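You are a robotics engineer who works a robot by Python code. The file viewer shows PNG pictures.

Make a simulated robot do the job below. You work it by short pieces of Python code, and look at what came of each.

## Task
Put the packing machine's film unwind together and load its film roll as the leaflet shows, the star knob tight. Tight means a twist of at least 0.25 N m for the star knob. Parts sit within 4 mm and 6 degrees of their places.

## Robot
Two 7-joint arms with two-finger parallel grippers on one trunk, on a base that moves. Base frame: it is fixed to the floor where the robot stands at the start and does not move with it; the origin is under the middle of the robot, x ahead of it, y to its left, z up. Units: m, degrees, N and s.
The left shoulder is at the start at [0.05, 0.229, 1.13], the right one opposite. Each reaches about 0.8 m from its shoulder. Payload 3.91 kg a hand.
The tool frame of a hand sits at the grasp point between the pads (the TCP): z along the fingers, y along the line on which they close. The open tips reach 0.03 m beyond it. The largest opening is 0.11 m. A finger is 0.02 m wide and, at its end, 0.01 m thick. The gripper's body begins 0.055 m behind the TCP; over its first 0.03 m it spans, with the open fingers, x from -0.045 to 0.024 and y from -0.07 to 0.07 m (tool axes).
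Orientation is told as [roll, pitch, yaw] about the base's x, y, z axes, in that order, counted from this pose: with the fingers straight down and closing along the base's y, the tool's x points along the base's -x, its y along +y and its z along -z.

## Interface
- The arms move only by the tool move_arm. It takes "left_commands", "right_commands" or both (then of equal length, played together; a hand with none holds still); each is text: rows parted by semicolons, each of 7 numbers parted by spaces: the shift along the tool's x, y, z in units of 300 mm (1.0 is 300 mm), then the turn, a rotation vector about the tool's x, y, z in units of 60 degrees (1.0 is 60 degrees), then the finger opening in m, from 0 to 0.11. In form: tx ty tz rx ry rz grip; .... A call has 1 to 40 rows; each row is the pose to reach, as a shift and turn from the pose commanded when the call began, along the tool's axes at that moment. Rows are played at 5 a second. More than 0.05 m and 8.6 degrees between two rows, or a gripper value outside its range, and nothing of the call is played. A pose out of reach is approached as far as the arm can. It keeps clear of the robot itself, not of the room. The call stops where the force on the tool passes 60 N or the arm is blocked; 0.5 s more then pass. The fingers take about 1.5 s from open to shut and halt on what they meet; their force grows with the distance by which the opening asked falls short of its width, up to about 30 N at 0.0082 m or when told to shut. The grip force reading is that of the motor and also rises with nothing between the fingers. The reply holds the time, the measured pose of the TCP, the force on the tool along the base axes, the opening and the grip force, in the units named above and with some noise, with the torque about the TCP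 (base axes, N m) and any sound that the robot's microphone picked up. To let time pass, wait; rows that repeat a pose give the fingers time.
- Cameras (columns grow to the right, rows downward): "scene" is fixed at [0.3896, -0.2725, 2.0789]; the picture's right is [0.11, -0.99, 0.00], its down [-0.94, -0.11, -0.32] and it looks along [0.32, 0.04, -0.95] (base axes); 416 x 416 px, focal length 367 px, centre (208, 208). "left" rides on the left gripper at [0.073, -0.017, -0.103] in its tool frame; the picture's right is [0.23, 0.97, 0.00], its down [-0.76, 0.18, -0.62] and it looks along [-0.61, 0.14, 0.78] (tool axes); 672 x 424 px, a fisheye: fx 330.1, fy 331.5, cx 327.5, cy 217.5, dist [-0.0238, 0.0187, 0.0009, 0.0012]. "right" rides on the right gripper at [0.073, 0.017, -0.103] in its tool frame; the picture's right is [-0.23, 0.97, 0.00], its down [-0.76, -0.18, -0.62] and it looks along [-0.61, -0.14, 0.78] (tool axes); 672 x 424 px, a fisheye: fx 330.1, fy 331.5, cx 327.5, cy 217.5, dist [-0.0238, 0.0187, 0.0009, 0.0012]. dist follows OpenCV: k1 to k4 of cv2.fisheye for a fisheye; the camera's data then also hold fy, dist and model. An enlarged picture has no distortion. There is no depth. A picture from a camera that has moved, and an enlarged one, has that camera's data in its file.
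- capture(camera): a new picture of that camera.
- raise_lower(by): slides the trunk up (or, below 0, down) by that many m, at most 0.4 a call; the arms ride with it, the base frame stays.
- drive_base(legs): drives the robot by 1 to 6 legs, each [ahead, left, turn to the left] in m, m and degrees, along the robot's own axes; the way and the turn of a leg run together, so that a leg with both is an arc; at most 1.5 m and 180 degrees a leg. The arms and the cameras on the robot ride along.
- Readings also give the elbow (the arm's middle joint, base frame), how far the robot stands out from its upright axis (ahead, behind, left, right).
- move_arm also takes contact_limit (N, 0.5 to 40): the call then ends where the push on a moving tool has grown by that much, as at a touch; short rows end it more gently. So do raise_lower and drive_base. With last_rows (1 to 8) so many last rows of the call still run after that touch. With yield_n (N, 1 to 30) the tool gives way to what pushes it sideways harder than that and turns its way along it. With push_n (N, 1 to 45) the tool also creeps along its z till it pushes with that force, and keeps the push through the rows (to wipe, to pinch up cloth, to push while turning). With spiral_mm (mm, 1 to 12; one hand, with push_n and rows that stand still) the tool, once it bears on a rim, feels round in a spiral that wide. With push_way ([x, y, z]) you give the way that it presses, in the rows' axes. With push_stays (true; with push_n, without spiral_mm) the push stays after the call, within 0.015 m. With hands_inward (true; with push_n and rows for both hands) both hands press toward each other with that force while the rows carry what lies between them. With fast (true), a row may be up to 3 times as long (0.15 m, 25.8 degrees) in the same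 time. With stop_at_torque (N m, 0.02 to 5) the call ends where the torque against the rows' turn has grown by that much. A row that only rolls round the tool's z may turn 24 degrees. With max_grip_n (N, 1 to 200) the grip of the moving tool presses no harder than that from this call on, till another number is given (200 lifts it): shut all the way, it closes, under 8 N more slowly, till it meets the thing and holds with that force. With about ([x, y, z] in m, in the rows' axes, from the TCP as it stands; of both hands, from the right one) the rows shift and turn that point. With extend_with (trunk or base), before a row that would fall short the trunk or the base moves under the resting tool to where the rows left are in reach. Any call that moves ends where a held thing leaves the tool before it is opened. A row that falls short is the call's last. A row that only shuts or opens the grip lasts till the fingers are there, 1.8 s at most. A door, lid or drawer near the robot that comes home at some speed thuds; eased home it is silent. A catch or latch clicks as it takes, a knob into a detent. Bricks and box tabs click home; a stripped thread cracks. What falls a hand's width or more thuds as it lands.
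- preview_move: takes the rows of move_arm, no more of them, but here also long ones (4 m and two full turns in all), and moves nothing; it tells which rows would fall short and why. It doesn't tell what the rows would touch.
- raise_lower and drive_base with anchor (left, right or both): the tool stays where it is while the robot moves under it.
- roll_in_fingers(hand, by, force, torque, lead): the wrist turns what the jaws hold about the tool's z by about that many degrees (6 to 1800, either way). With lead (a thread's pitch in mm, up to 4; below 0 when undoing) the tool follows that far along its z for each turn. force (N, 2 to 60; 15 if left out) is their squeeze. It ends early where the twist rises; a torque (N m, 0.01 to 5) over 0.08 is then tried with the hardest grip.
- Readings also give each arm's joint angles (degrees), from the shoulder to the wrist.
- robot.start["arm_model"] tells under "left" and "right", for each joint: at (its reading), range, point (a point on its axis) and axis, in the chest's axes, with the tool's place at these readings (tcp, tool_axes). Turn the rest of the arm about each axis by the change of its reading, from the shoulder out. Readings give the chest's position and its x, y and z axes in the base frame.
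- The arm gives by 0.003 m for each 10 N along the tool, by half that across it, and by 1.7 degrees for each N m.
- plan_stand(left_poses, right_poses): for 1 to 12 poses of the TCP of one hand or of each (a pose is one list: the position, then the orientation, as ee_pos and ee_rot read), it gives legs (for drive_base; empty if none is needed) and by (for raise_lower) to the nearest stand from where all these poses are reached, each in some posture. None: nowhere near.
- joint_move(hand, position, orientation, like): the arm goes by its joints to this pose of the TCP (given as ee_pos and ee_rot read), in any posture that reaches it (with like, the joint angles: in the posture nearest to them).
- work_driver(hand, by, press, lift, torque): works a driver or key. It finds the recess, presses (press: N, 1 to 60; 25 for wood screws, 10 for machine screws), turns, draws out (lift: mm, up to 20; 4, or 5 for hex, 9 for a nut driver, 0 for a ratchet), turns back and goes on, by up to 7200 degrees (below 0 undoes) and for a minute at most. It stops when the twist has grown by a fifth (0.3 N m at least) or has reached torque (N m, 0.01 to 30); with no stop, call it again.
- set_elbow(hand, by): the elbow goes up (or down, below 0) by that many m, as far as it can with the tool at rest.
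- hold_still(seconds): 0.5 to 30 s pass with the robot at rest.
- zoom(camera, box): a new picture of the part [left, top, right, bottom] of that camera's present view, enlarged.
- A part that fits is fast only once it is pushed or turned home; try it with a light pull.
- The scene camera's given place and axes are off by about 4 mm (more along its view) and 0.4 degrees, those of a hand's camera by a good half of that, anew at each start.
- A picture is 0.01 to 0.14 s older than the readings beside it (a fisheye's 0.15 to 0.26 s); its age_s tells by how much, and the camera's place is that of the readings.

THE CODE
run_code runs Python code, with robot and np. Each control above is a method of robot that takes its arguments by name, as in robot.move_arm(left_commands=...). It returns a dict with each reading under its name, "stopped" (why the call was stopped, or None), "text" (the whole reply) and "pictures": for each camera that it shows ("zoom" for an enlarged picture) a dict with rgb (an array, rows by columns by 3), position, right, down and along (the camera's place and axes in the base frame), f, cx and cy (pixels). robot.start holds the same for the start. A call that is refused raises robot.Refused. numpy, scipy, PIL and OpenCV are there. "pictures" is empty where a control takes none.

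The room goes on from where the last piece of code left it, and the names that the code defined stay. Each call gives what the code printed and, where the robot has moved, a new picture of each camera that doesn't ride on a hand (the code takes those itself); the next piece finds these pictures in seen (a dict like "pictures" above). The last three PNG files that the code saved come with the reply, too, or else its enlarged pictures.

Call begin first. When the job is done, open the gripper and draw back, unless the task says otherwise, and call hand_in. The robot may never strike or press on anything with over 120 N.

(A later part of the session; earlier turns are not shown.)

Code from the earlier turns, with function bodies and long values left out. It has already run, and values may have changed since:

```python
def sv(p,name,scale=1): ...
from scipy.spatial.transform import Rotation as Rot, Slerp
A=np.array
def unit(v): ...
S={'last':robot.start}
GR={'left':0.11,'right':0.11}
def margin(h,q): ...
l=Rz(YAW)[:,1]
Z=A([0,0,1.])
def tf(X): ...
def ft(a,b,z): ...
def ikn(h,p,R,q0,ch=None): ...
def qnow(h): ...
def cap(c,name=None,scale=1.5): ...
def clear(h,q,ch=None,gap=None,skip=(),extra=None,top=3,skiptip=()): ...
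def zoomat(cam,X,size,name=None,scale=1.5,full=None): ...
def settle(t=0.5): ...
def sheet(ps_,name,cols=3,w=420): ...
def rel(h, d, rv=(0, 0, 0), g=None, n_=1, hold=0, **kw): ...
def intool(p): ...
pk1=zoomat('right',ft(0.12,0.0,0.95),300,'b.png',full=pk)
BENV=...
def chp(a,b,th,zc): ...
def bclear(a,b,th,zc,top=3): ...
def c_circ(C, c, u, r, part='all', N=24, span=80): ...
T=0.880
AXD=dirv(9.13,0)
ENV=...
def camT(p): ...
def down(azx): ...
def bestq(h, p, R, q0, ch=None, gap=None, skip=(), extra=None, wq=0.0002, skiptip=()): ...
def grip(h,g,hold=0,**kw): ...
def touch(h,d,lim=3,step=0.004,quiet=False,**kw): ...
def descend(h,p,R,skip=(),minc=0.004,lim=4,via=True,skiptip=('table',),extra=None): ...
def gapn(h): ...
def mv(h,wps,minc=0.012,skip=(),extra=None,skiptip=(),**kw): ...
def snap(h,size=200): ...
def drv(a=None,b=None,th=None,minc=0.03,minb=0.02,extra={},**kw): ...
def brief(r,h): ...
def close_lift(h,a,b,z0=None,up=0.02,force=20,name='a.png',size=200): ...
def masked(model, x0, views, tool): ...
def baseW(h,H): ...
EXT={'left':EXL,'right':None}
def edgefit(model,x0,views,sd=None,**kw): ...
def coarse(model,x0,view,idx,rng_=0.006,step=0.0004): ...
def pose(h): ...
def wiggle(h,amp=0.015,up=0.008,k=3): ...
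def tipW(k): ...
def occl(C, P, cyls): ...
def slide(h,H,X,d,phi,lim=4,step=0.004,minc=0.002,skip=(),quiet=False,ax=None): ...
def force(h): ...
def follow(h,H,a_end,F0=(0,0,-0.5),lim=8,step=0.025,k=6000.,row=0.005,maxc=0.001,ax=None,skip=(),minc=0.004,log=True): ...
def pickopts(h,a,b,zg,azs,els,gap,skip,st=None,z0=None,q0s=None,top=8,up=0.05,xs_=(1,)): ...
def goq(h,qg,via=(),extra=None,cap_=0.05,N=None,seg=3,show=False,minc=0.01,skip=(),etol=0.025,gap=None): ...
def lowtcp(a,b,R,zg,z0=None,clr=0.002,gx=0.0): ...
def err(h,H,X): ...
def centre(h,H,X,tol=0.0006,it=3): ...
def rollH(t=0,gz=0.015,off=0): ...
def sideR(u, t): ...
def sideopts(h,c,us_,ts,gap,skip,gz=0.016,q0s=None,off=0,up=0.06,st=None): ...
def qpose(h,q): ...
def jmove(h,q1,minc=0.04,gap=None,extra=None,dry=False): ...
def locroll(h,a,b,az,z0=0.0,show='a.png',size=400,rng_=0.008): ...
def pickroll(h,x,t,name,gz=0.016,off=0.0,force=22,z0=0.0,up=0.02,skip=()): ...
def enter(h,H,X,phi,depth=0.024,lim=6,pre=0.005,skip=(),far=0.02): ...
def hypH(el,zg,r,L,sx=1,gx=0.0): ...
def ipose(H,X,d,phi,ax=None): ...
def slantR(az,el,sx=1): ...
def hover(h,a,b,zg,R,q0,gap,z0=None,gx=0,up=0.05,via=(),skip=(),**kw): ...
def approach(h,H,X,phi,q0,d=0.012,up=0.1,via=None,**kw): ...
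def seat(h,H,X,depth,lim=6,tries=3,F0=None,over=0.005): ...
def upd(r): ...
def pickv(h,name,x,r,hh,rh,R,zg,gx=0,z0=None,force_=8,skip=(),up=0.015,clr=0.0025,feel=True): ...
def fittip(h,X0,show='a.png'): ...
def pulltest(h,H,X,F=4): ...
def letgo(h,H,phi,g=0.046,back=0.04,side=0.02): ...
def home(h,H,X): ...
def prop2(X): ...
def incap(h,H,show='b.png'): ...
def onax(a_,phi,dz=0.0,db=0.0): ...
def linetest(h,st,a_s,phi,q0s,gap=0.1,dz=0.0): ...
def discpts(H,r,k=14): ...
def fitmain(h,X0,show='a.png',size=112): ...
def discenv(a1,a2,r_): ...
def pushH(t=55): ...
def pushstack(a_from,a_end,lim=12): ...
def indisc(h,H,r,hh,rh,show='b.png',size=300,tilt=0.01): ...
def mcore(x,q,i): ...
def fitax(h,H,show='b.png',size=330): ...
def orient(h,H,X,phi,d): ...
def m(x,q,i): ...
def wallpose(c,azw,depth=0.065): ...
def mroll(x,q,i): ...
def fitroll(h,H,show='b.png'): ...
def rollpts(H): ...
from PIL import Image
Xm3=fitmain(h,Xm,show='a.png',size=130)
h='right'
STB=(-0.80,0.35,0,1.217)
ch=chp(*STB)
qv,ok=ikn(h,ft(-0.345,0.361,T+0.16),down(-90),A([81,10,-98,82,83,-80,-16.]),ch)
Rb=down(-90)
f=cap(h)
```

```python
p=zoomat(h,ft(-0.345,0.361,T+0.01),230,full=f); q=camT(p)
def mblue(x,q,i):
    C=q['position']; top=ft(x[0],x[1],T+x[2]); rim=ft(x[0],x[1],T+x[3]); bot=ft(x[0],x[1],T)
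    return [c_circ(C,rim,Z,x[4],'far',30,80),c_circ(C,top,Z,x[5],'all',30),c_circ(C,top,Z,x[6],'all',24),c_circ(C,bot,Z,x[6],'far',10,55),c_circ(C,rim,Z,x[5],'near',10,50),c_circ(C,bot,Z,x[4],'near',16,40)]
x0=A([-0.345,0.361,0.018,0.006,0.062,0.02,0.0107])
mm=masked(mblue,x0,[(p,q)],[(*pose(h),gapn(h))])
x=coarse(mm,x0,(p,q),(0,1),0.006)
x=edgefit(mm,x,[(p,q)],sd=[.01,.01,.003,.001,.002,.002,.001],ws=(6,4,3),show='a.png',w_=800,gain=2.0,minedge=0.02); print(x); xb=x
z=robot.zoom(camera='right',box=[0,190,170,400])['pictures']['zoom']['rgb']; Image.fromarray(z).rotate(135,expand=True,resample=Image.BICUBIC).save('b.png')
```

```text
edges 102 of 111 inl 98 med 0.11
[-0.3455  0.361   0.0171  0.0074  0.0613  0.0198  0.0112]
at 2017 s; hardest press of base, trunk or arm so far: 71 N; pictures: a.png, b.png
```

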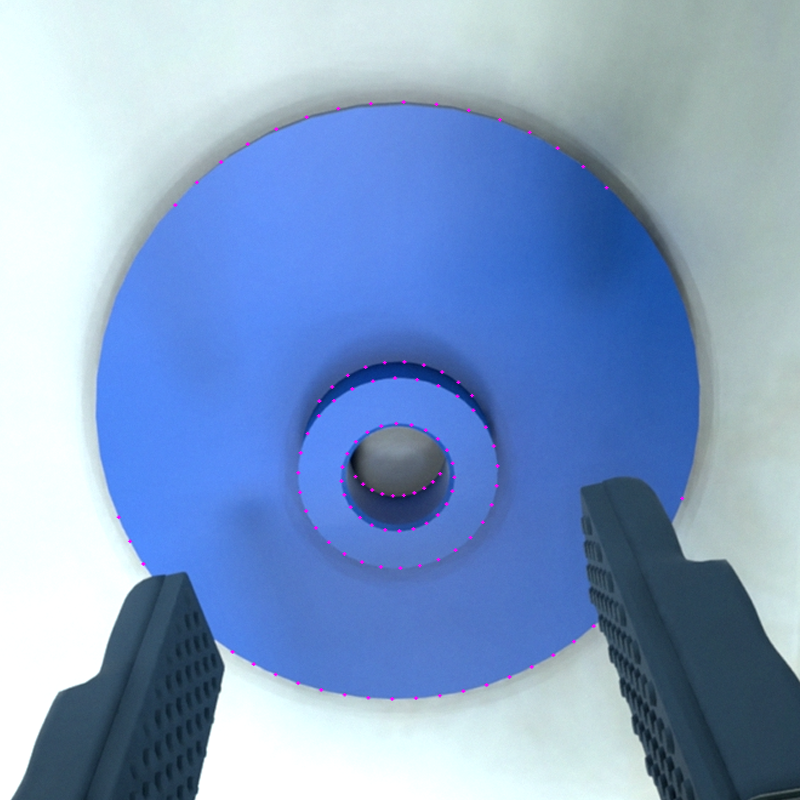

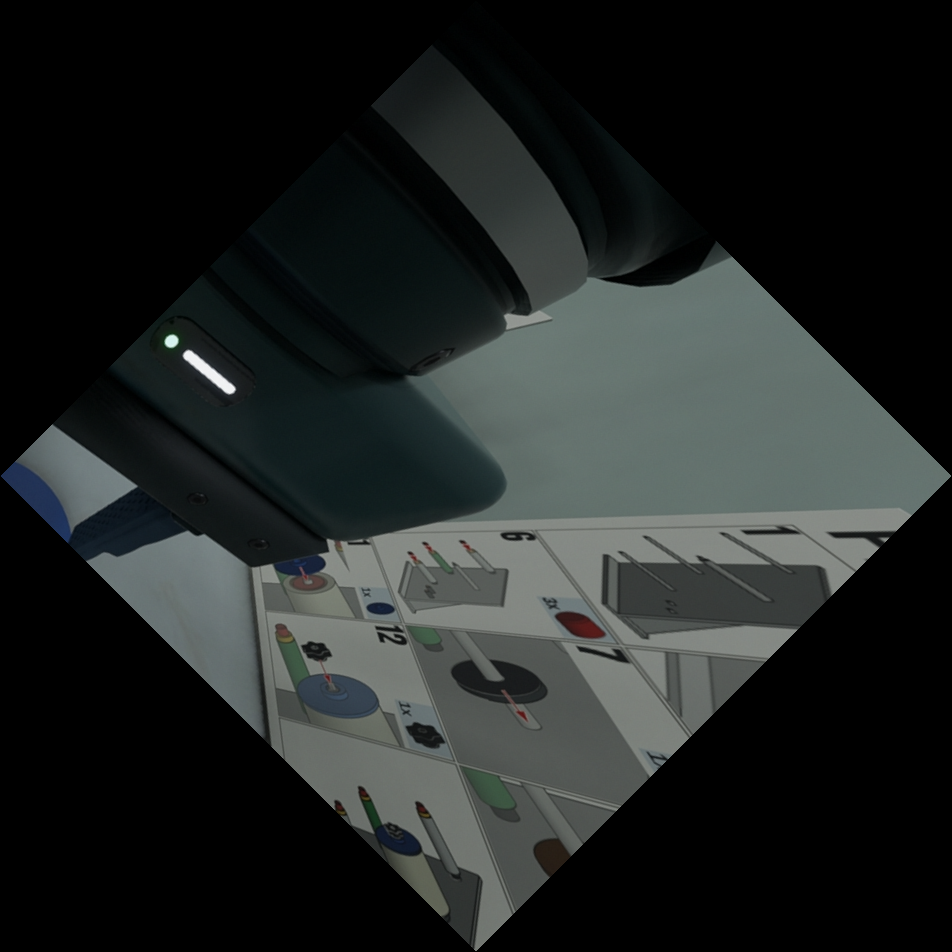

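```python
grip(h,0.052)
descend(h,ft(xb[0],xb[1],T+0.007+0.03+0.004),Rb,skip=('blue',),minc=0.003)
settle(); e=ft(xb[0],xb[1],0)-pose(h)[0]; e[2]=0; print(e)
if np.linalg.norm(e)>0.0007: rel(h,e)
settle(); print('R err',np.degrees(Rot.from_matrix(Rb@pose(h)[1].T).as_rotvec()).round(2))
rr=touch(h,-Z*0.008,lim=2.5,step=0.001); settle(1); Fz=force(h)[2]; brief(S['last'],h)
rel(h,Z*(0.0004+max(0,Fz)/3500)); settle(); brief(S['last'],h)
sv(snap(h,260),'a.png',1.0)
```

```text
[2018.0] r [-0.3437  0.3608  0.9691] F[0.1 0.6 0.5] M[-0.02 -0.01  0.02] gap0.0521 gf0.0 q[ 84  11 -93  84  84 -86 -17] zc1.219 
[2020.6] r [-0.3472  0.3601  0.9217] F[-0.5 -0.2  0.6] M[ 0.01 -0.03  0.  ] gap0.0521 gf0.1 q[ 80  10 -97  83  81 -80 -16] zc1.219 
     clear [(0.0958, 'table', 'body'), (0.1189, 'rack', 'finger')]
[0.0017 0.0012 0.    ]
R err [-0.21  0.07  0.25]
[2024.5] r [-0.3445  0.3626  0.9178] F[-0.3 -0.5  0.1] M[0.03 0.01 0.  ] gap0.0521 gf0.1 q[ 80  10 -97  82  81 -80 -17] zc1.219 STOP stopped in row 8 (right hand): the force on the tool changed by as much as was asked; the commanded 
[2025.5] r [-0.3444  0.3625  0.9178] F[-0.3 -0.1  0.8] M[-0.03  0.    0.01] gap0.0521 gf0.0 q[ 80  10 -97  82  81 -80 -17] zc1.219 
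[2026.5] r [-0.3458  0.3608  0.9174] F[-0.4  0.2  1.1] M[ 0.02 -0.01  0.02] gap0.0521 gf0.0 q[ 80  10 -97  82  81 -80 -17] zc1.219
at 2027 s; hardest press of base, trunk or arm so far: 71 N; pictures: scene, a.png
```

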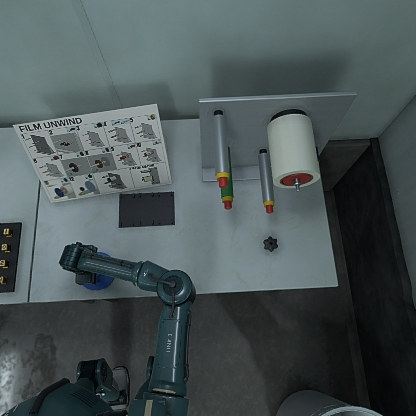

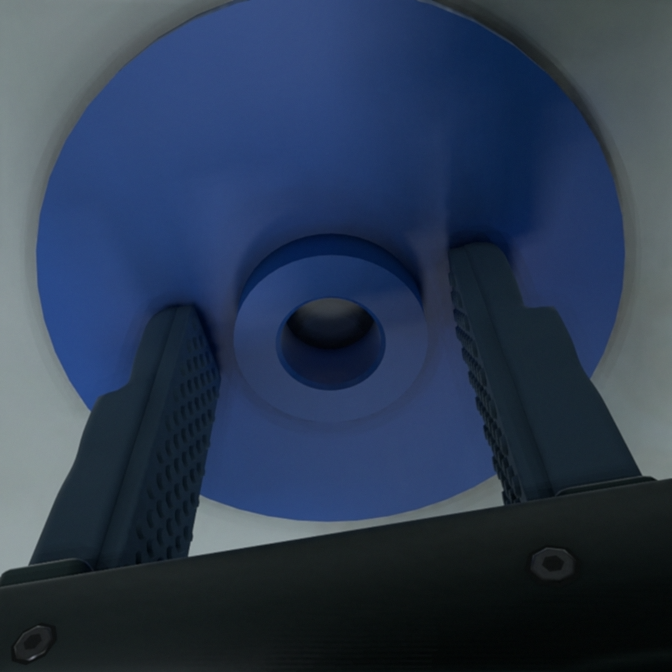

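```python
p=zoomat(h,ft(xb[0],xb[1],T+0.01),300); q=camT(p)
mm=masked(mblue,xb,[(p,q)],[(*pose(h),gapn(h))]); x=edgefit(mm,xb,[(p,q)],sd=[.01,.01,.001,.001,.001,.001,.001],ws=(6,4,3),show=None,w_=800,gain=2.0,minedge=0.02); print(x,tf(pose(h)[0])); xb2=x
if np.hypot(*(x[:2]-tf(pose(h)[0])[:2]))<0.002:
    Hb=close_lift(h,x[0],x[1],up=0.015,force=14,size=280)
    wiggle(h); sv(snap(h,280),'b.png',0.8)
```

```text
edges 85 of 97 inl 82 med 0.07
[-0.3462  0.362   0.0164  0.0066  0.0617  0.0199  0.0113] [-0.3458  0.3608  0.9174]
[2027.9] r [-0.3459  0.3609  0.9174] F[0.1 0.4 0.4] M[-0.02  0.07  0.04] gap0.0394 gf11.3 q[ 80  10 -97  82  81 -80 -17] zc1.219 
[2030.4] r [-0.3445  0.361   0.933 ] F[-0.  -0.3 -0.7] M[-0.03  0.02  0.02] gap0.0394 gf11.4 q[ 81  11 -96  83  82 -82 -16] zc1.219 
  gap 0.0394 -> 0.0394 loc [-0.001   0.0004  0.0374]
[2033.3] r [-0.3446  0.361   0.9311] F[ 0.1  0.2 -1.6] M[ 0.    0.01 -0.01] gap0.0394 gf11.6 q[ 81  10 -96  83  82 -82 -16] zc1.217
at 2034 s; hardest press of base, trunk or arm so far: 71 N; pictures: scene, a.png, b.png
```

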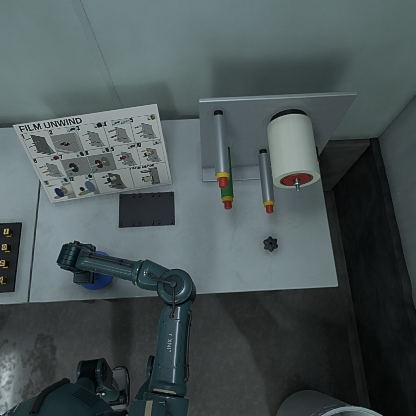

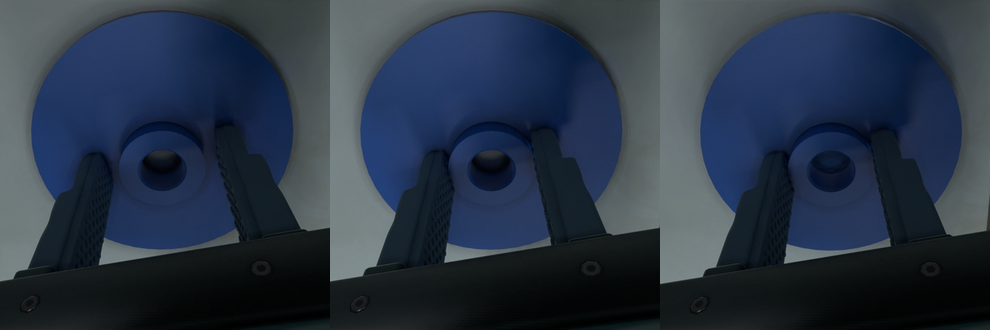

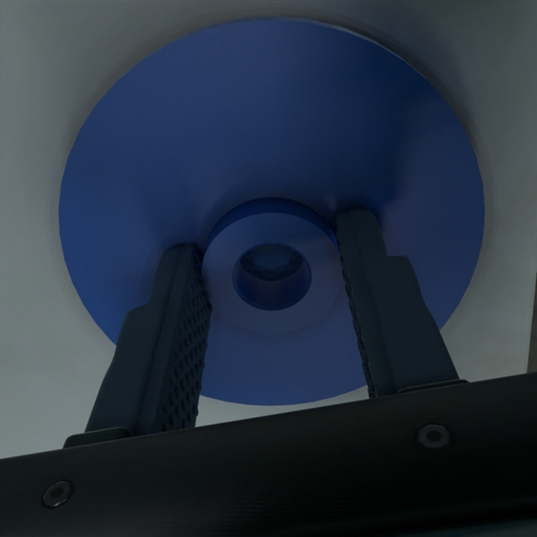

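```python
def inblue(H,show='a.png'):
    p0,R=pose(h); p=zoomat(h,p0+R@A([0,0,0.028]),300); q=intool(p)
    def m(x,q,i):
        C=q['position']; u=unit(A([x[3],x[4],-1.])); b=x[:3]
        return [c_circ(C,b+u*0.0066,u,0.0617,'far',30,80),c_circ(C,b+u*0.0164,u,0.0199,'all',30),c_circ(C,b+u*0.0164,u,0.0113,'all',24),c_circ(C,b,u,0.0113,'far',10,55),c_circ(C,b+u*0.0066,u,0.0199,'near',10,50),c_circ(C,b+u*0.0066,u,0.0617,'near',20,60)]
    x0=np.r_[H.get('base',H['loc']),0,0]; mm=masked(m,x0,[(p,q)],[(np.zeros(3),np.eye(3),gapn(h))])
    x=edgefit(mm,x0,[(p,q)],sd=[.002,.002,.002,.02,.02],ws=(6,4,3),show=show,w_=500,gain=2.5,minedge=0.02)
    H['base']=x[:3]; H['ax']=-unit(A([x[3],x[4],-1.])); H.update(L=0.0164,r=0.062); print('  base',(x[:3]*1000).round(2),'tilt',np.degrees(x[3:]).round(2)); return H
Hb=inblue(Hb); del ENV['blue']
EXT[h]=discpts(Hb,0.062)
mv(h,(ft(-0.30,0.361,T+0.13),Rb),step=0.015,extra=EXT[h],skiptip=('table',),minc=0.005)
Hb=inblue(Hb)
for st in [(-0.87,0.10,0,1.217),(-0.90,0.10,0,1.217),(-0.92,0.12,0,1.217),(-0.88,0.06,0,1.217)]:
    ch=chp(*st); out=[]
    for a_ in (-0.31,-0.225):
        q,ok=ikn(h,*onax(a_,-90),A([78,60,-76,100,0,-30,-5.]),ch); out.append((ok,q.round(),round(margin(h,q))))
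    print(st,out,bclear(*st,top=1)[0])
```

```text
edges 86 of 101 inl 84 med 0.16
  base [-0.96  0.31 37.45] tilt [-0.36 -0.09]
[2036.0] r [-0.3003  0.3611  1.0116] F[-0.7  0.  -0.6] M[-0.02 -0.02  0.01] gap0.0394 gf11.7 q[ 88   8 -90  74  88 -89 -25] zc1.217 
     clear [(0.1208, 'rack', 'tip'), (0.1856, 'table', 'body')]
  edges 87 of 101 inl 81 med 0.15
  base [-1.03  0.31 37.52] tilt [-0.22 -0.07]
(-0.87, 0.1, 0, 1.217) [(True, array([ 71.,  77., -74., 120.,  -5., -43.,   0.]), 24), (True, array([ 75.,  64., -76., 101.,  -3., -36.,  -4.]), 43)] (0.1754, 'drum', 'foot')
(-0.9, 0.1, 0, 1.217) [(True, array([ 73.,  72., -75., 114.,  -4., -41.,  -1.]), 30), (True, array([ 76.,  59., -76.,  93.,  -3., -33.,  -5.]), 51)] (0.1685, 'drum', 'shin')
(-0.92, 0.12, 0, 1.217) [(True, array([ 73.,  71., -75., 108.,  -4., -36.,  -1.]), 36), (True, array([ 77.,  57., -76.,  86.,  -3., -28.,  -5.]), 58)] (0.1843, 'drum', 'shin')
(-0.88, 0.06, 0, 1.217) [(True, array([ 72.,  70., -75., 120.,  -5., -50.,  -2.]), 24), (True, array([ 76.,  58., -76., 100.,  -4., -42.,  -5.]), 44)] (0.1346, 'drum', 'foot')
at 2036 s; hardest press of base, trunk or arm so far: 71 N; pictures: scene, a.png
```

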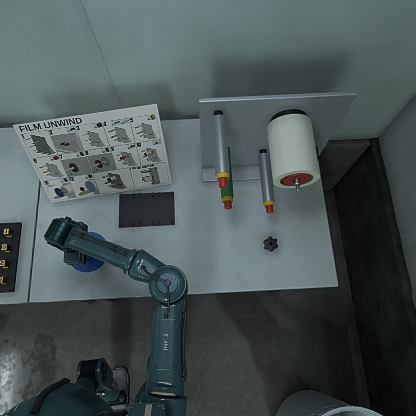

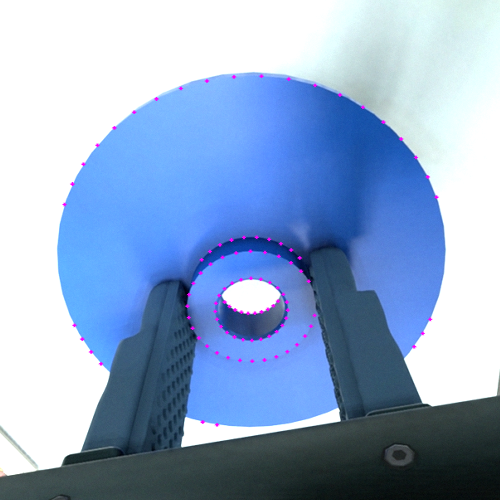

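```python
drv(-0.885,0.10,0,extra={'right':EXT['right']}); settle(1); print(tf(pose(h)[0]))
Hb=inblue(Hb)
pg,Rg=ipose(Hb,Xm3+l*0.05,0.075,-90); qg,ok=ikn(h,pg,Rg,A([74,66,-75,110,-4,-35,-2.])); print(tf(pg),qg.round(),ok,margin(h,qg),clear(h,qg,extra=EXT[h]))
```

```text
stand [-0.8848  0.0965 -0.1013  1.2163] None sweep ((0.0903, 'table', 'held', 'right'), (0.1644, 'legL', 'thigh')) []
[-0.3847  0.1101  1.011 ]
  edges 76 of 101 inl 68 med 0.27
  base [-1.    0.31 37.43] tilt [-0.16 -0.13]
[-0.3137 -0.1892  1.1904] [ 73.  68. -75. 121.  -5. -52.  -3.] True 23.450025880177392 [(0.0568, 'main', 'held'), (0.0838, 'coreM', 'held'), (0.0875, 'rollM', 'held')]
at 2040 s; hardest press of base, trunk or arm so far: 71 N; pictures: scene, a.png
```

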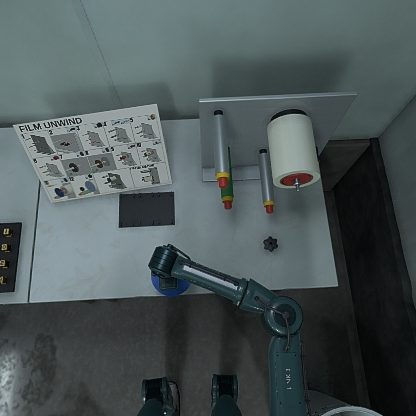

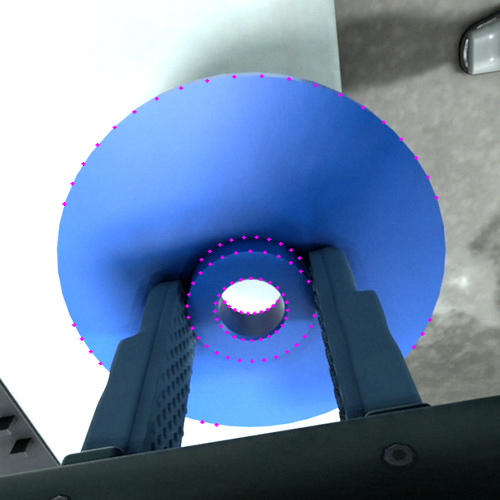

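```python
pg,Rg=ipose(Hb,Xm3+l*0.075,0.075,-90); qg,ok=ikn(h,pg,Rg,A([74,66,-75,110,-4,-35,-2.])); print(tf(pg),qg.round(),ok,margin(h,qg),clear(h,qg,extra=EXT[h]))
goq(h,qg,minc=0.035)
settle(1); Hb=inblue(Hb,'b.png')
f=cap(h); Image.fromarray(f['rgb']).save('a.png')
```

```text
[-0.3137 -0.1642  1.1904] [ 73.  64. -76. 121.  -5. -56.  -3.] True 22.68957669454049 [(0.0577, 'main', 'held'), (0.0838, 'coreM', 'held'), (0.0849, 'kA', 'held')]
  path 9 worst 0.038 kB held 5
[2046.8] r [-0.3134 -0.1644  1.1901] F[-0.1 -0.4  0. ] M[0.01 0.07 0.05] gap0.0394 gf11.0 q[ 74  64 -78 121  -6 -56  -2] zc1.220 
  edges 80 of 101 inl 75 med 0.18
  base [-1.02  0.31 37.53] tilt [-0.25  0.09]
at 2048 s; hardest press of base, trunk or arm so far: 71 N; pictures: scene, b.png, a.png
```

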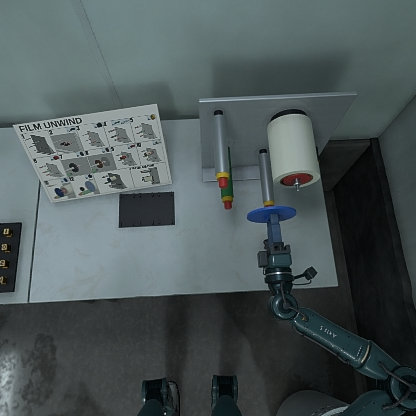

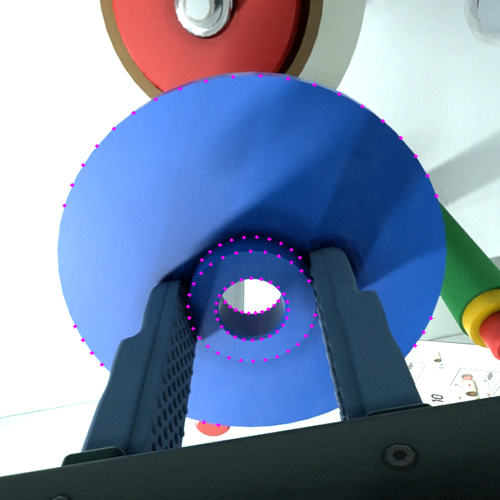

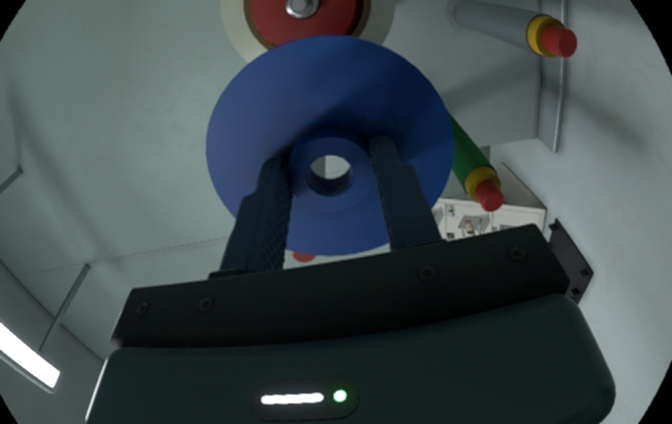

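```python
mv(h,ipose(Hb,Xm3+l*0.066,0.04,-90),extra=EXT[h],step=0.01,minc=0.008,contact_limit=4); settle(1)
f=cap(h); Image.fromarray(f['rgb']).save('b.png')
Xm4=fitmain(h,Xm3); print(tf(Xm4))
```

```text
[2049.7] r [-0.2788 -0.1723  1.1913] F[-0.1 -0.4 -0.5] M[-0.    0.06  0.02] gap0.0394 gf11.4 q[ 75  61 -78 113  -5 -51  -3] zc1.220 
     clear [(0.0599, 'main', 'tip'), (0.0633, 'rollM', 'tip')]
  edges 44 of 64 inl 36 med 0.52
  main off (b,z) mm [-0.8  -0.28]
[-0.2013 -0.2391  1.1899]
at 2051 s; hardest press of base, trunk or arm so far: 71 N; pictures: scene, b.png, a.png
```

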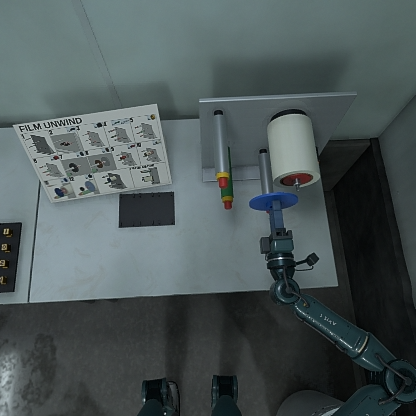

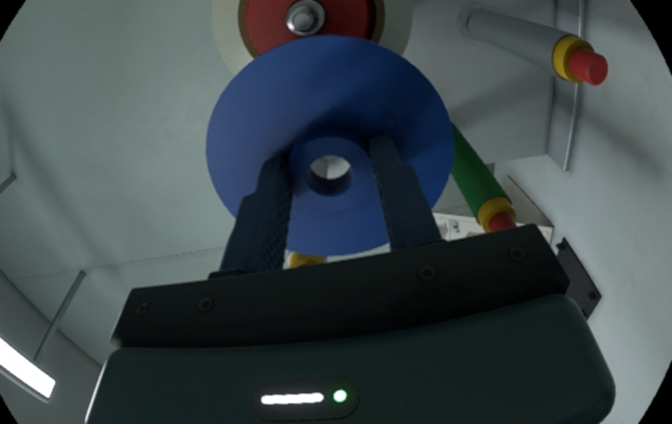

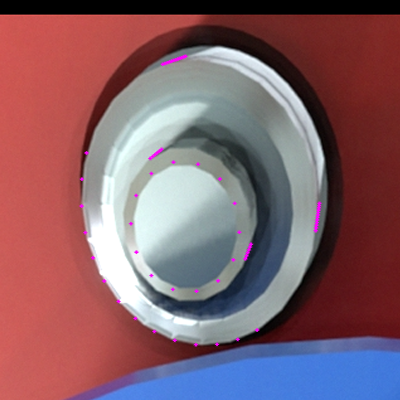

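```python
Xb_=(Xm3+Xm4)/2
mv(h,ipose(Hb,Xb_,0.028,-90),extra=EXT[h],step=0.008,minc=0.0,skip=('main',),contact_limit=4); orient(h,Hb,Xb_,-90,0.028); centre(h,Hb,Xb_)
r=touch(h,AXD*0.024,lim=3,step=0.004); centre(h,Hb,Xb_)
sv(snap(h,160),'a.png',1.0)
```

```text
[2056.2] r [-0.2667 -0.2397  1.1896] F[-0.8 -0.1 -0.8] M[-0.03  0.06 -0.01] gap0.0394 gf11.2 q[ 74  68 -76 107  -4 -38  -2] zc1.220 
     clear [(0.046, 'coreM', 'tip'), (0.05, 'rollM', 'tip')]
   turn [-0.3  -0.51 -0.12] shift [-0.  -0.1  0.7]
   centred [-27.8   0.   -0.6]
[2059.5] r [-0.2423 -0.242   1.191 ] F[-0.4  0.5 -1. ] M[-0.01  0.04  0.  ] gap0.0394 gf11.5 q[ 74  64 -75 101  -4 -36  -3] zc1.220 
   centred [-3.5  0.2  0. ]
at 2063 s; hardest press of base, trunk or arm so far: 71 N; pictures: scene, a.png
```

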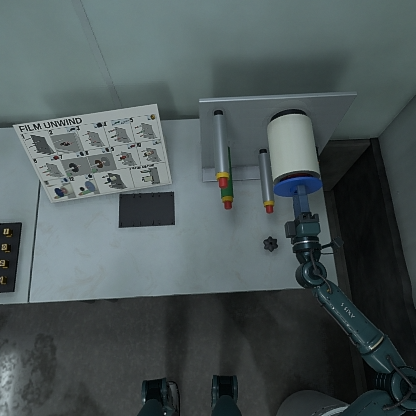

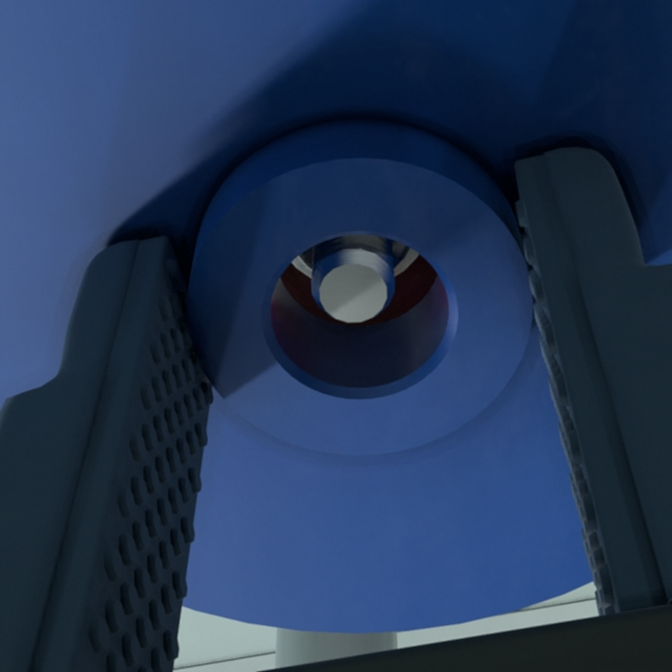

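```python
r=touch(h,AXD*0.009+Z*0.0005,lim=4,step=0.0015); print(err(h,Hb,Xb_))
if not r['stopped']:
    r=touch(h,AXD*0.012,lim=6,step=0.0015); print(err(h,Hb,Xb_))
settle(1); brief(S['last'],h); print(tf(baseW(h,Hb)))
sv(snap(h,160),'a.png',1.0); sv(zoomat('scene',ft(-0.15,-0.238,1.19),80),'b.png',1.5)
```

```text
[2064.3] r [-0.2323 -0.2405  1.1912] F[-0.5 -0.6 -2.4] M[-0.    0.05  0.02] gap0.0394 gf11.7 q[ 78  63 -80  99  -4 -35  -1] zc1.220 
[ 6.5 -0.6  0.7]
[2066.6] r [-0.223  -0.2409  1.1902] F[-1.6 -1.6 -1. ] M[-0.01  0.   -0.02] gap0.0394 gf11.7 q[ 78  61 -79  97  -5 -35  -1] zc1.220 STOP stopped in row 8 (right hand): the force on the tool changed by as much as was asked; the commanded 
[15.8 -1.  -0.2]
[2067.6] r [-0.2231 -0.2408  1.19  ] F[-3.  -1.  -1.7] M[ 0.01 -0.    0.03] gap0.0394 gf11.7 q[ 78  61 -79  97  -5 -35  -1] zc1.220 
[-0.1856 -0.2396  1.1896]
at 2068 s; hardest press of base, trunk or arm so far: 71 N; pictures: scene, a.png, b.png
```

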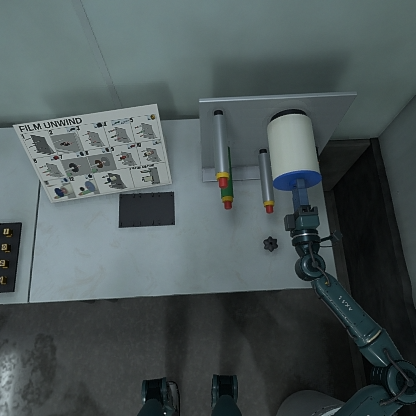

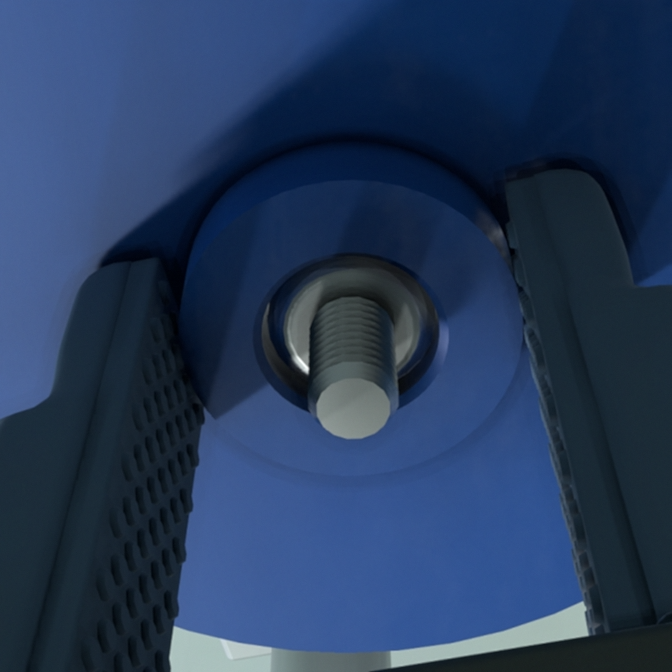

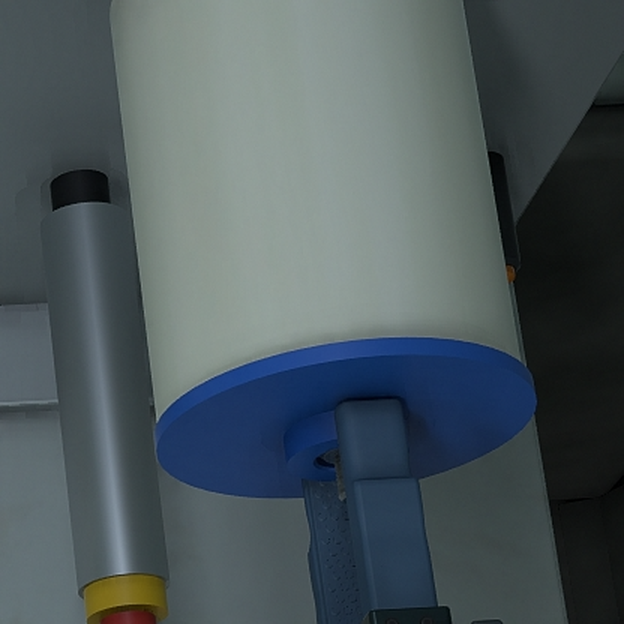

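```python
r=touch(h,AXD*0.004,lim=10,step=0.001); settle(1); brief(S['last'],h); print(tf(baseW(h,Hb)))
Fa=-(force(h)@AXD); rel(h,-AXD*max(0,(Fa-2))/3500); settle(); brief(S['last'],h)
grip(h,0.056,hold=1); EXT[h]=None; ims=[snap(h,160)]
rel(h,-AXD*0.035,n_=7); settle(1); brief(S['last'],h); ims.append(snap(h,160))
ENV['blueM']=discenv(-0.192,-0.185,0.0625); ENV['hubM']=discenv(-0.2025,-0.19,0.02)
sheet(ims,'a.png',2,500); sv(zoomat('scene',ft(-0.15,-0.238,1.19),80),'b.png',1.5)
```

```text
[2068.7] r [-0.223  -0.2407  1.19  ] F[-8.8 -2.  -3.7] M[0.03 0.1  0.  ] gap0.0396 gf11.6 q[ 78  61 -79  96  -4 -34  -1] zc1.219 
[2069.7] r [-0.223  -0.2407  1.19  ] F[-10.2  -2.5  -2.5] M[-0.05  0.07 -0.02] gap0.0394 gf11.8 q[ 78  61 -79  96  -4 -35  -1] zc1.219 
[-0.1855 -0.2395  1.1896]
[2070.6] r [-0.223  -0.2407  1.19  ] F[-5.3 -2.7 -0.4] M[-0.01  0.14 -0.03] gap0.0394 gf11.2 q[ 78  61 -79  97  -4 -35  -1] zc1.219 
[2072.4] r [-0.2232 -0.2408  1.1899] F[ 0.  -1.1  0. ] M[ 0.    0.01 -0.01] gap0.0558 gf0.1 q[ 78  61 -79  97  -5 -34  -1] zc1.219 
[2075.2] r [-0.2587 -0.2387  1.1905] F[ 1.5 -0.   0.4] M[ 0.    0.01 -0.02] gap0.0558 gf0.0 q[ 76  66 -78 105  -5 -38  -1] zc1.219
at 2075 s; hardest press of base, trunk or arm so far: 71 N; pictures: scene, a.png, b.png
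```

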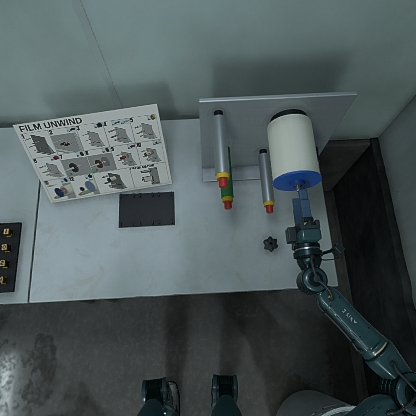

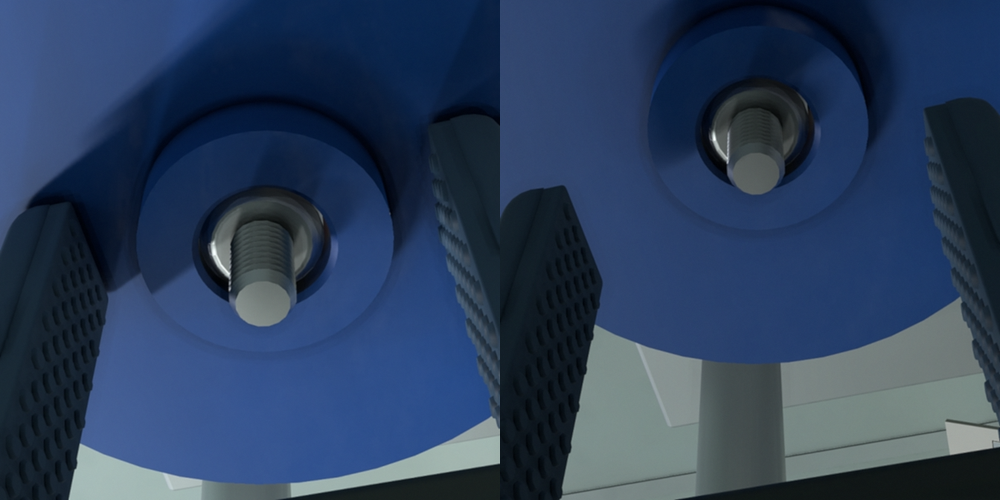

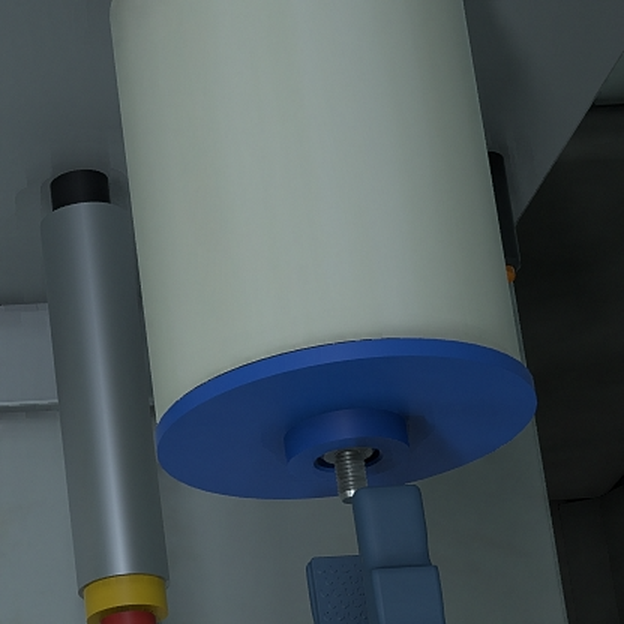

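```python
mv(h,onax(-0.33,-90),step=0.02)
for st in [(-0.885,0.0965,0,1.219),(-0.82,0.0965,0,1.219),(-0.80,0.0,0,1.219),(-0.85,0.02,0,1.219)]:
    ch=chp(*st)
    for az in (-120,-150,-180,-210):
        R_=down(az); p_=ft(-0.288,-0.207,T+0.035)
        for seed in (A([90,60,-90,90,90,-85,-130-az],float),A([90,60,-90,90,-90,85,-130-az-180],float)):
            q,ok=bestq('right',p_,R_,seed,ch=ch,gap=0.07,skip=('knob',),skiptip=('table',))
            print(st,az,ok,q.round(),round(margin('right',q)),clear('right',q,ch,0.07,('knob',),None,2,('table',)))
print([ (j['range']) for j in robot.start['arm_model']['right']['joints']] if 'joints' in robot.start['arm_model']['right'] else robot.start['arm_model']['right'])
```

```text
[2076.6] r [-0.3288 -0.239   1.1878] F[-0.5  0.3  0. ] M[-0.02  0.01 -0.03] gap0.0558 gf0.0 q[ 73  77 -77 121  -6 -44   2] zc1.219 
     clear [(0.0836, 'main', 'tip'), (0.0963, 'hubM', 'tip')]
(-0.885, 0.0965, 0, 1.219) -120 True [ 80.  34. -94.  53.  89. -77. -40.] 38 [(0.0165, 'kC', 'body'), (0.0262, 's3', 'body')]
(-0.885, 0.0965, 0, 1.219) -120 False [ 102.   44. -121.   90. -110.   54. -169.] 3 [(0.0468, 'kC', 'finger'), (0.0564, 's3', 'finger')]
(-0.885, 0.0965, 0, 1.219) -150 True [ 80.  34. -94.  53.  89. -77. -10.] 38 [(0.0284, 'kC', 'plug'), (0.0367, 's3', 'plug')]
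(-0.885, 0.0965, 0, 1.219) -150 False [  98.   37. -126.   70.  -81.   61. -169.] 3 [(0.0549, 'kC', 'plug'), (0.064, 's3', 'plug')]
(-0.885, 0.0965, 0, 1.219) -180 True [ 80.  34. -94.  53.  89. -77.  20.] 38 [(0.027, 'kC', 'plug'), (0.0353, 's3', 'plug')]
(-0.885, 0.0965, 0, 1.219) -180 True [  80.   34.  -94.   53.  -91.   77. -160.] 12 [(0.027, 'kC', 'plug'), (0.0353, 's3', 'plug')]
(-0.885, 0.0965, 0, 1.219) -210 True [ 80.  34. -94.  53.  89. -77.  50.] 38 [(0.0263, 'kC', 'body'), (0.0358, 's3', 'body')]
(-0.885, 0.0965, 0, 1.219) -210 True [  80.   34.  -94.   53.  -91.   77. -130.] 38 [(0.0263, 'kC', 'body'), (0.0358, 's3', 'body')]
(-0.82, 0.0965, 0, 1.219) -120 True [ 80.  46. -95.  78.  86. -76. -28.] 39 [(0.0165, 'kC', 'body'), (0.0262, 's3', 'body')]
(-0.82, 0.0965, 0, 1.219) -120 False [ 111.   44. -129.  103. -102.   47. -169.] 3 [(0.0379, 'kC', 'finger'), (0.0476, 's3', 'finger')]
(-0.82, 0.0965, 0, 1.219) -150 True [ 80.  46. -95.  78.  86. -76.   2.] 39 [(0.0284, 'kC', 'plug'), (0.0367, 's3', 'plug')]
(-0.82, 0.0965, 0, 1.219) -150 False [  91.   46. -113.   83.  -90.   68. -169.] 3 [(0.0405, 'kC', 'plug'), (0.0489, 's3', 'plug')]
(-0.82, 0.0965, 0, 1.219) -180 True [ 80.  46. -95.  78.  86. -76.  32.] 39 [(0.027, 'kC', 'plug'), (0.0353, 's3', 'plug')]
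(-0.82, 0.0965, 0, 1.219) -180 True [  80.   46.  -95.   78.  -94.   76. -148.] 24 [(0.027, 'kC', 'plug'), (0.0353, 's3', 'plug')]
(-0.82, 0.0965, 0, 1.219) -210 True [ 80.  46. -95.  78.  86. -76.  62.] 39 [(0.0263, 'kC', 'body'), (0.0359, 's3', 'body')]
(-0.82, 0.0965, 0, 1.219) -210 True [  80.   46.  -95.   77.  -94.   76. -118.] 39 [(0.0263, 'kC', 'body'), (0.0359, 's3', 'body')]
(-0.8, 0.0, 0, 1.219) -120 True [ 80.  39. -97.  85.  83. -77. -13.] 38 [(0.0166, 'kC', 'body'), (0.0262, 's3', 'body')]
(-0.8, 0.0, 0, 1.219) -120 False [  99.   43. -119.   96. -103.   64. -169.] 3 [(0.041, 'kC', 'plug'), (0.0505, 's3', 'plug')]
(-0.8, 0.0, 0, 1.219) -150 True [ 80.  39. -97.  85.  83. -77.  17.] 38 [(0.0284, 'kC', 'plug'), (0.0367, 's3', 'plug')]
(-0.8, 0.0, 0, 1.219) -150 True [  80.   39.  -96.   85.  -96.   77. -163.] 9 [(0.0284, 'kC', 'plug'), (0.0367, 's3', 'plug')]
(-0.8, 0.0, 0, 1.219) -180 True [ 80.  39. -97.  85.  83. -77.  47.] 38 [(0.027, 'kC', 'plug'), (0.0354, 's3', 'plug')]
(-0.8, 0.0, 0, 1.219) -180 True [  80.   39.  -96.   85.  -96.   77. -133.] 38 [(0.027, 'kC', 'plug'), (0.0354, 's3', 'plug')]
(-0.8, 0.0, 0, 1.219) -210 True [ 80.  39. -97.  85.  83. -77.  77.] 38 [(0.0263, 'kC', 'body'), (0.0359, 's3', 'body')]
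(-0.8, 0.0, 0, 1.219) -210 True [  80.   39.  -96.   85.  -96.   77. -103.] 38 [(0.0263, 'kC', 'body'), (0.0359, 's3', 'body')]
(-0.85, 0.02, 0, 1.219) -120 True [ 80.  34. -95.  69.  86. -77. -24.] 38 [(0.0166, 'kC', 'body'), (0.0263, 's3', 'body')]
(-0.85, 0.02, 0, 1.219) -120 False [ 104.   31. -134.   92.  -94.   51. -169.] 3 [(0.0664, 'kC', 'body'), (0.0702, 'table', 'body')]
(-0.85, 0.02, 0, 1.219) -150 True [ 80.  34. -95.  69.  86. -77.   6.] 38 [(0.0285, 'kC', 'plug'), (0.0368, 's3', 'plug')]
(-0.85, 0.02, 0, 1.219) -150 False [  86.   34. -104.   73.  -90.   72. -169.] 3 [(0.0355, 'kC', 'plug'), (0.0438, 's3', 'plug')]
(-0.85, 0.02, 0, 1.219) -180 True [ 80.  34. -95.  69.  86. -77.  36.] 38 [(0.0271, 'kC', 'plug'), (0.0354, 's3', 'plug')]
(-0.85, 0.02, 0, 1.219) -180 True [  80.   34.  -95.   69.  -94.   77. -144.] 28 [(0.0271, 'kC', 'plug'), (0.0354, 's3', 'plug')]
(-0.85, 0.02, 0, 1.219) -210 True [ 80.  34. -95.  69.  86. -77.  66.] 38 [(0.0264, 'kC', 'body'), (0.0359, 's3', 'body')]
(-0.85, 0.02, 0, 1.219) -210 True [  80.   34.  -95.   69.  -94.   77. -114.] 38 [(0.0264, 'kC', 'body'), (0.0359, 's3', 'body')]
{'at': [151.1, 28.59, -109.67, 74.79, -41.19, 115.16, -132.02], 'range': [[-66.0, 170.0], [-23.0, 147.0], [-147.0, 147.0], [2.0, 144.0], [-164.0, 164.0], [-115.0, 115.0], [-172.0, 172.0]], 'point': [[0.05, -0.1646, 0.0], [0.05, -0.229, 0.0], [0.0895, -0.2735, 0.0715], [0.1918, -0.3608, 0.2429], [0.2555, -0.3099, 0.2974], [0.3791, -0.1727, 0.3842], [0.3791, -0.1727, 0.3292]], 'axis': [[0.0, -1.0, 0.0], [0.8755, 0.0, -0.4833], [0.4244, -0.4786, 0.7687], [-0.7465, 0.2955, 0.5961], [0.6058, 0.6723, 0.4254], [-0.7429, 0.6694, 0.0002], [0.0001, 0.0003, -1.0]], 'slides': [False, False, False, False, False, False, False], 'tcp': [0.3791, -0.1727, 0.1942], 'tool_axes':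 [[-1.0, 0.0, -0.0001], [0.0, 1.0, 0.0003], [0.0001, 0.0003, -1.0]]}
at 2077 s; hardest press of base, trunk or arm so far: 71 N; pictures: scene
```

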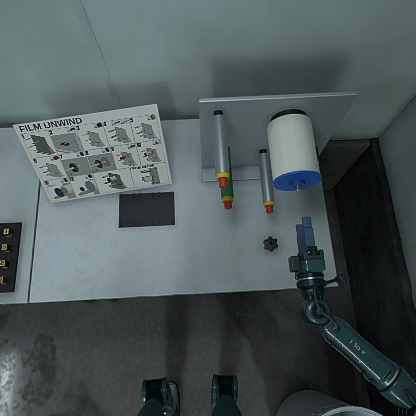

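```python
Rk=down(-180); GR[h]=0.075
qv,ok=ikn(h,ft(-0.35,-0.207,T+0.075),Rk,A([80,40,-94,70,89,-77,25.])); print(qv.round(),ok,clear(h,qv,gap=0.075))
goq(h,qv,minc=0.04); settle(1)
f=cap(h); Image.fromarray(f['rgb']).save('a.png')
pk1=zoomat(h,ft(-0.288,-0.207,T+0.012),112,full=f); sv(pk1,'b.png',1.3)
```

```text
[ 84.  47. -94.  79.  88. -81.  32.] True [(0.0423, 'knob', 'tip'), (0.045, 'table', 'tip'), (0.089, 'kC', 'plug')]
  path 9 worst 0.039 knob tip 8
0 [-0.328 -0.239  1.189] z [ 1. -0.  0.] x [-0. -1.  0.] [ 73  77 -77 121  -6 -44   2] 0.086 main tip
1 [-0.311 -0.241  1.151] z [ 1.  -0.1 -0.2] x [-0.1 -1.  -0.2] [ 74  72 -79 117   6 -49   5] 0.056 main tip
2 [-0.3   -0.236  1.111] z [ 0.9 -0.1 -0.4] x [-0.2 -0.9 -0.4] [ 76  68 -81 113  19 -53   9] 0.05 main tip
3 [-0.298 -0.227  1.074] z [ 0.8 -0.1 -0.5] x [-0.4 -0.8 -0.5] [ 78  64 -83 109  31 -58  13] 0.063 blueM tip
4 [-0.301 -0.217  1.042] z [ 0.7 -0.1 -0.7] x [-0.6 -0.7 -0.5] [ 80  59 -85 104  43 -63  16] 0.067 kC tip
5 [-0.308 -0.209  1.018] z [ 0.6 -0.1 -0.8] x [-0.7 -0.5 -0.4] [ 81  56 -87  99  55 -68  20] 0.063 kC tip
6 [-0.317 -0.204  1.   ] z [ 0.4 -0.1 -0.9] x [-0.9 -0.4 -0.3] [ 83  53 -88  93  66 -72  24] 0.057 knob tip
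7 [-0.33  -0.203  0.982] z [ 0.2 -0.  -1. ] x [-1.  -0.2 -0.2] [ 84  50 -91  86  77 -77  28] 0.049 knob tip
8 [-0.35  -0.207  0.955] z [ 0.  0. -1.] x [-1.  0. -0.] [ 84  47 -94  79  88 -81  32] 0.039 knob tip
Traceback (most recent call last):
  File "code310", line 3, in <module>
    goq(h,qv,minc=0.04); settle(1)
    ~~~^^^^^^^^^^^^^^^^
  File "code159", line 7, in goq
    if Dd.min()<minc: showpath(h,Q,None,gap,extra,skip); raise RuntimeError('path')
                                                         ^^^^^^^^^^^^^^^^^^^^^^^^^^
RuntimeError: path
at 2077 s; hardest press of base, trunk or arm so far: 71 N; pictures: none, as the robot has not moved
```

```python
goq(h,qv,minc=0.03); settle(1)
f=cap(h); Image.fromarray(f['rgb']).save('a.png')
pk1=zoomat(h,ft(-0.288,-0.207,T+0.012),130,full=f); sv(pk1,'b.png',1.3)
```

```text
path 9 worst 0.039 knob tip 8
[2083.4] r [-0.3499 -0.2081  0.9547] F[-0.1 -0.3 -0.2] M[-0.01  0.02 -0.02] gap0.0747 gf0.1 q[ 79  47 -86  79  84 -85  31] zc1.215
at 2084 s; hardest press of base, trunk or arm so far: 71 N; pictures: scene, a.png, b.png
```

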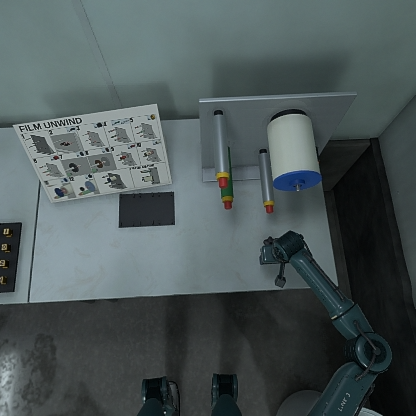

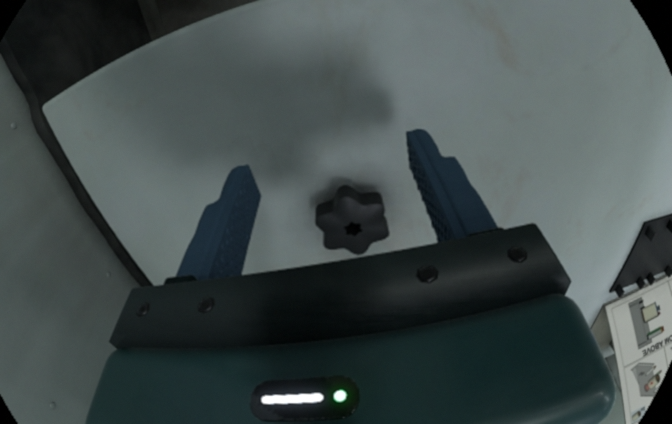

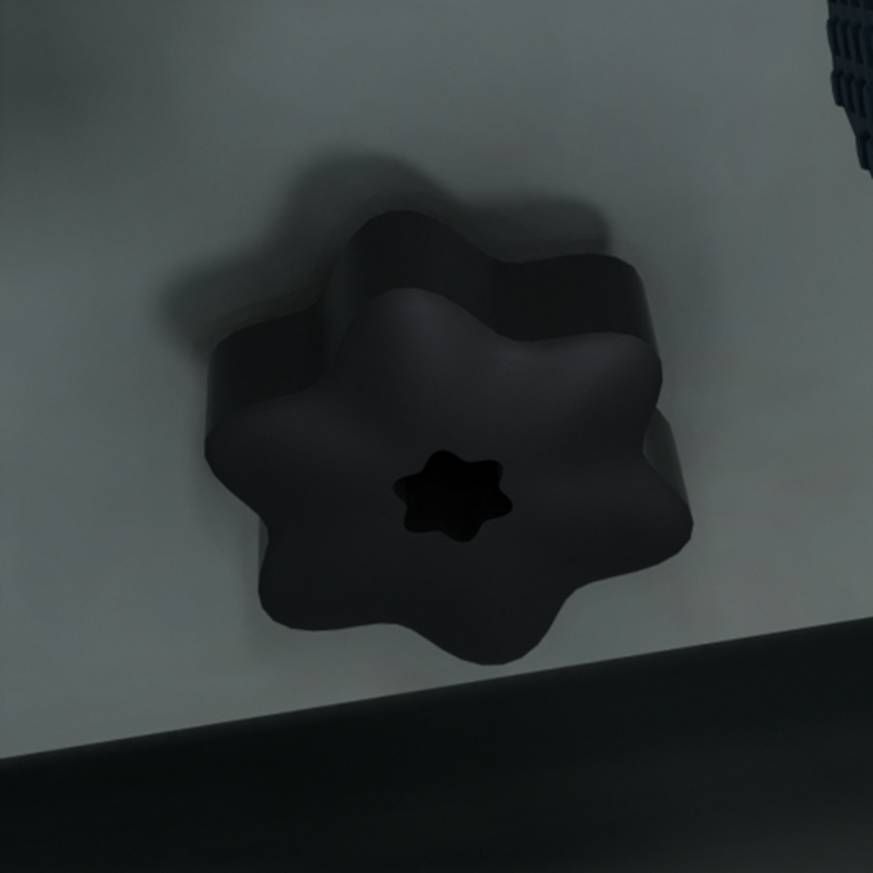

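```python
qk1=camT(pk1); hk1=(*pose(h),gapn(h))
mv(h,(ft(-0.295,-0.207,T+0.085),Rk),step=0.01,minc=0.015,contact_limit=4); settle(1)
pk2=zoomat(h,ft(-0.288,-0.207,T+0.015),150); qk2=camT(pk2); hk2=(*pose(h),gapn(h)); sv(pk2,'a.png',1.0)
```

```text
[2087.0] r [-0.2951 -0.2068  0.9661] F[-0.1  0.9  0.7] M[-0.01  0.01  0.03] gap0.0747 gf0.1 q[ 81  37 -85  60  84 -87  23] zc1.215 
     clear [(0.0299, 'knob', 'tip'), (0.0343, 'kC', 'plug')]
at 2088 s; hardest press of base, trunk or arm so far: 71 N; pictures: scene, a.png
```

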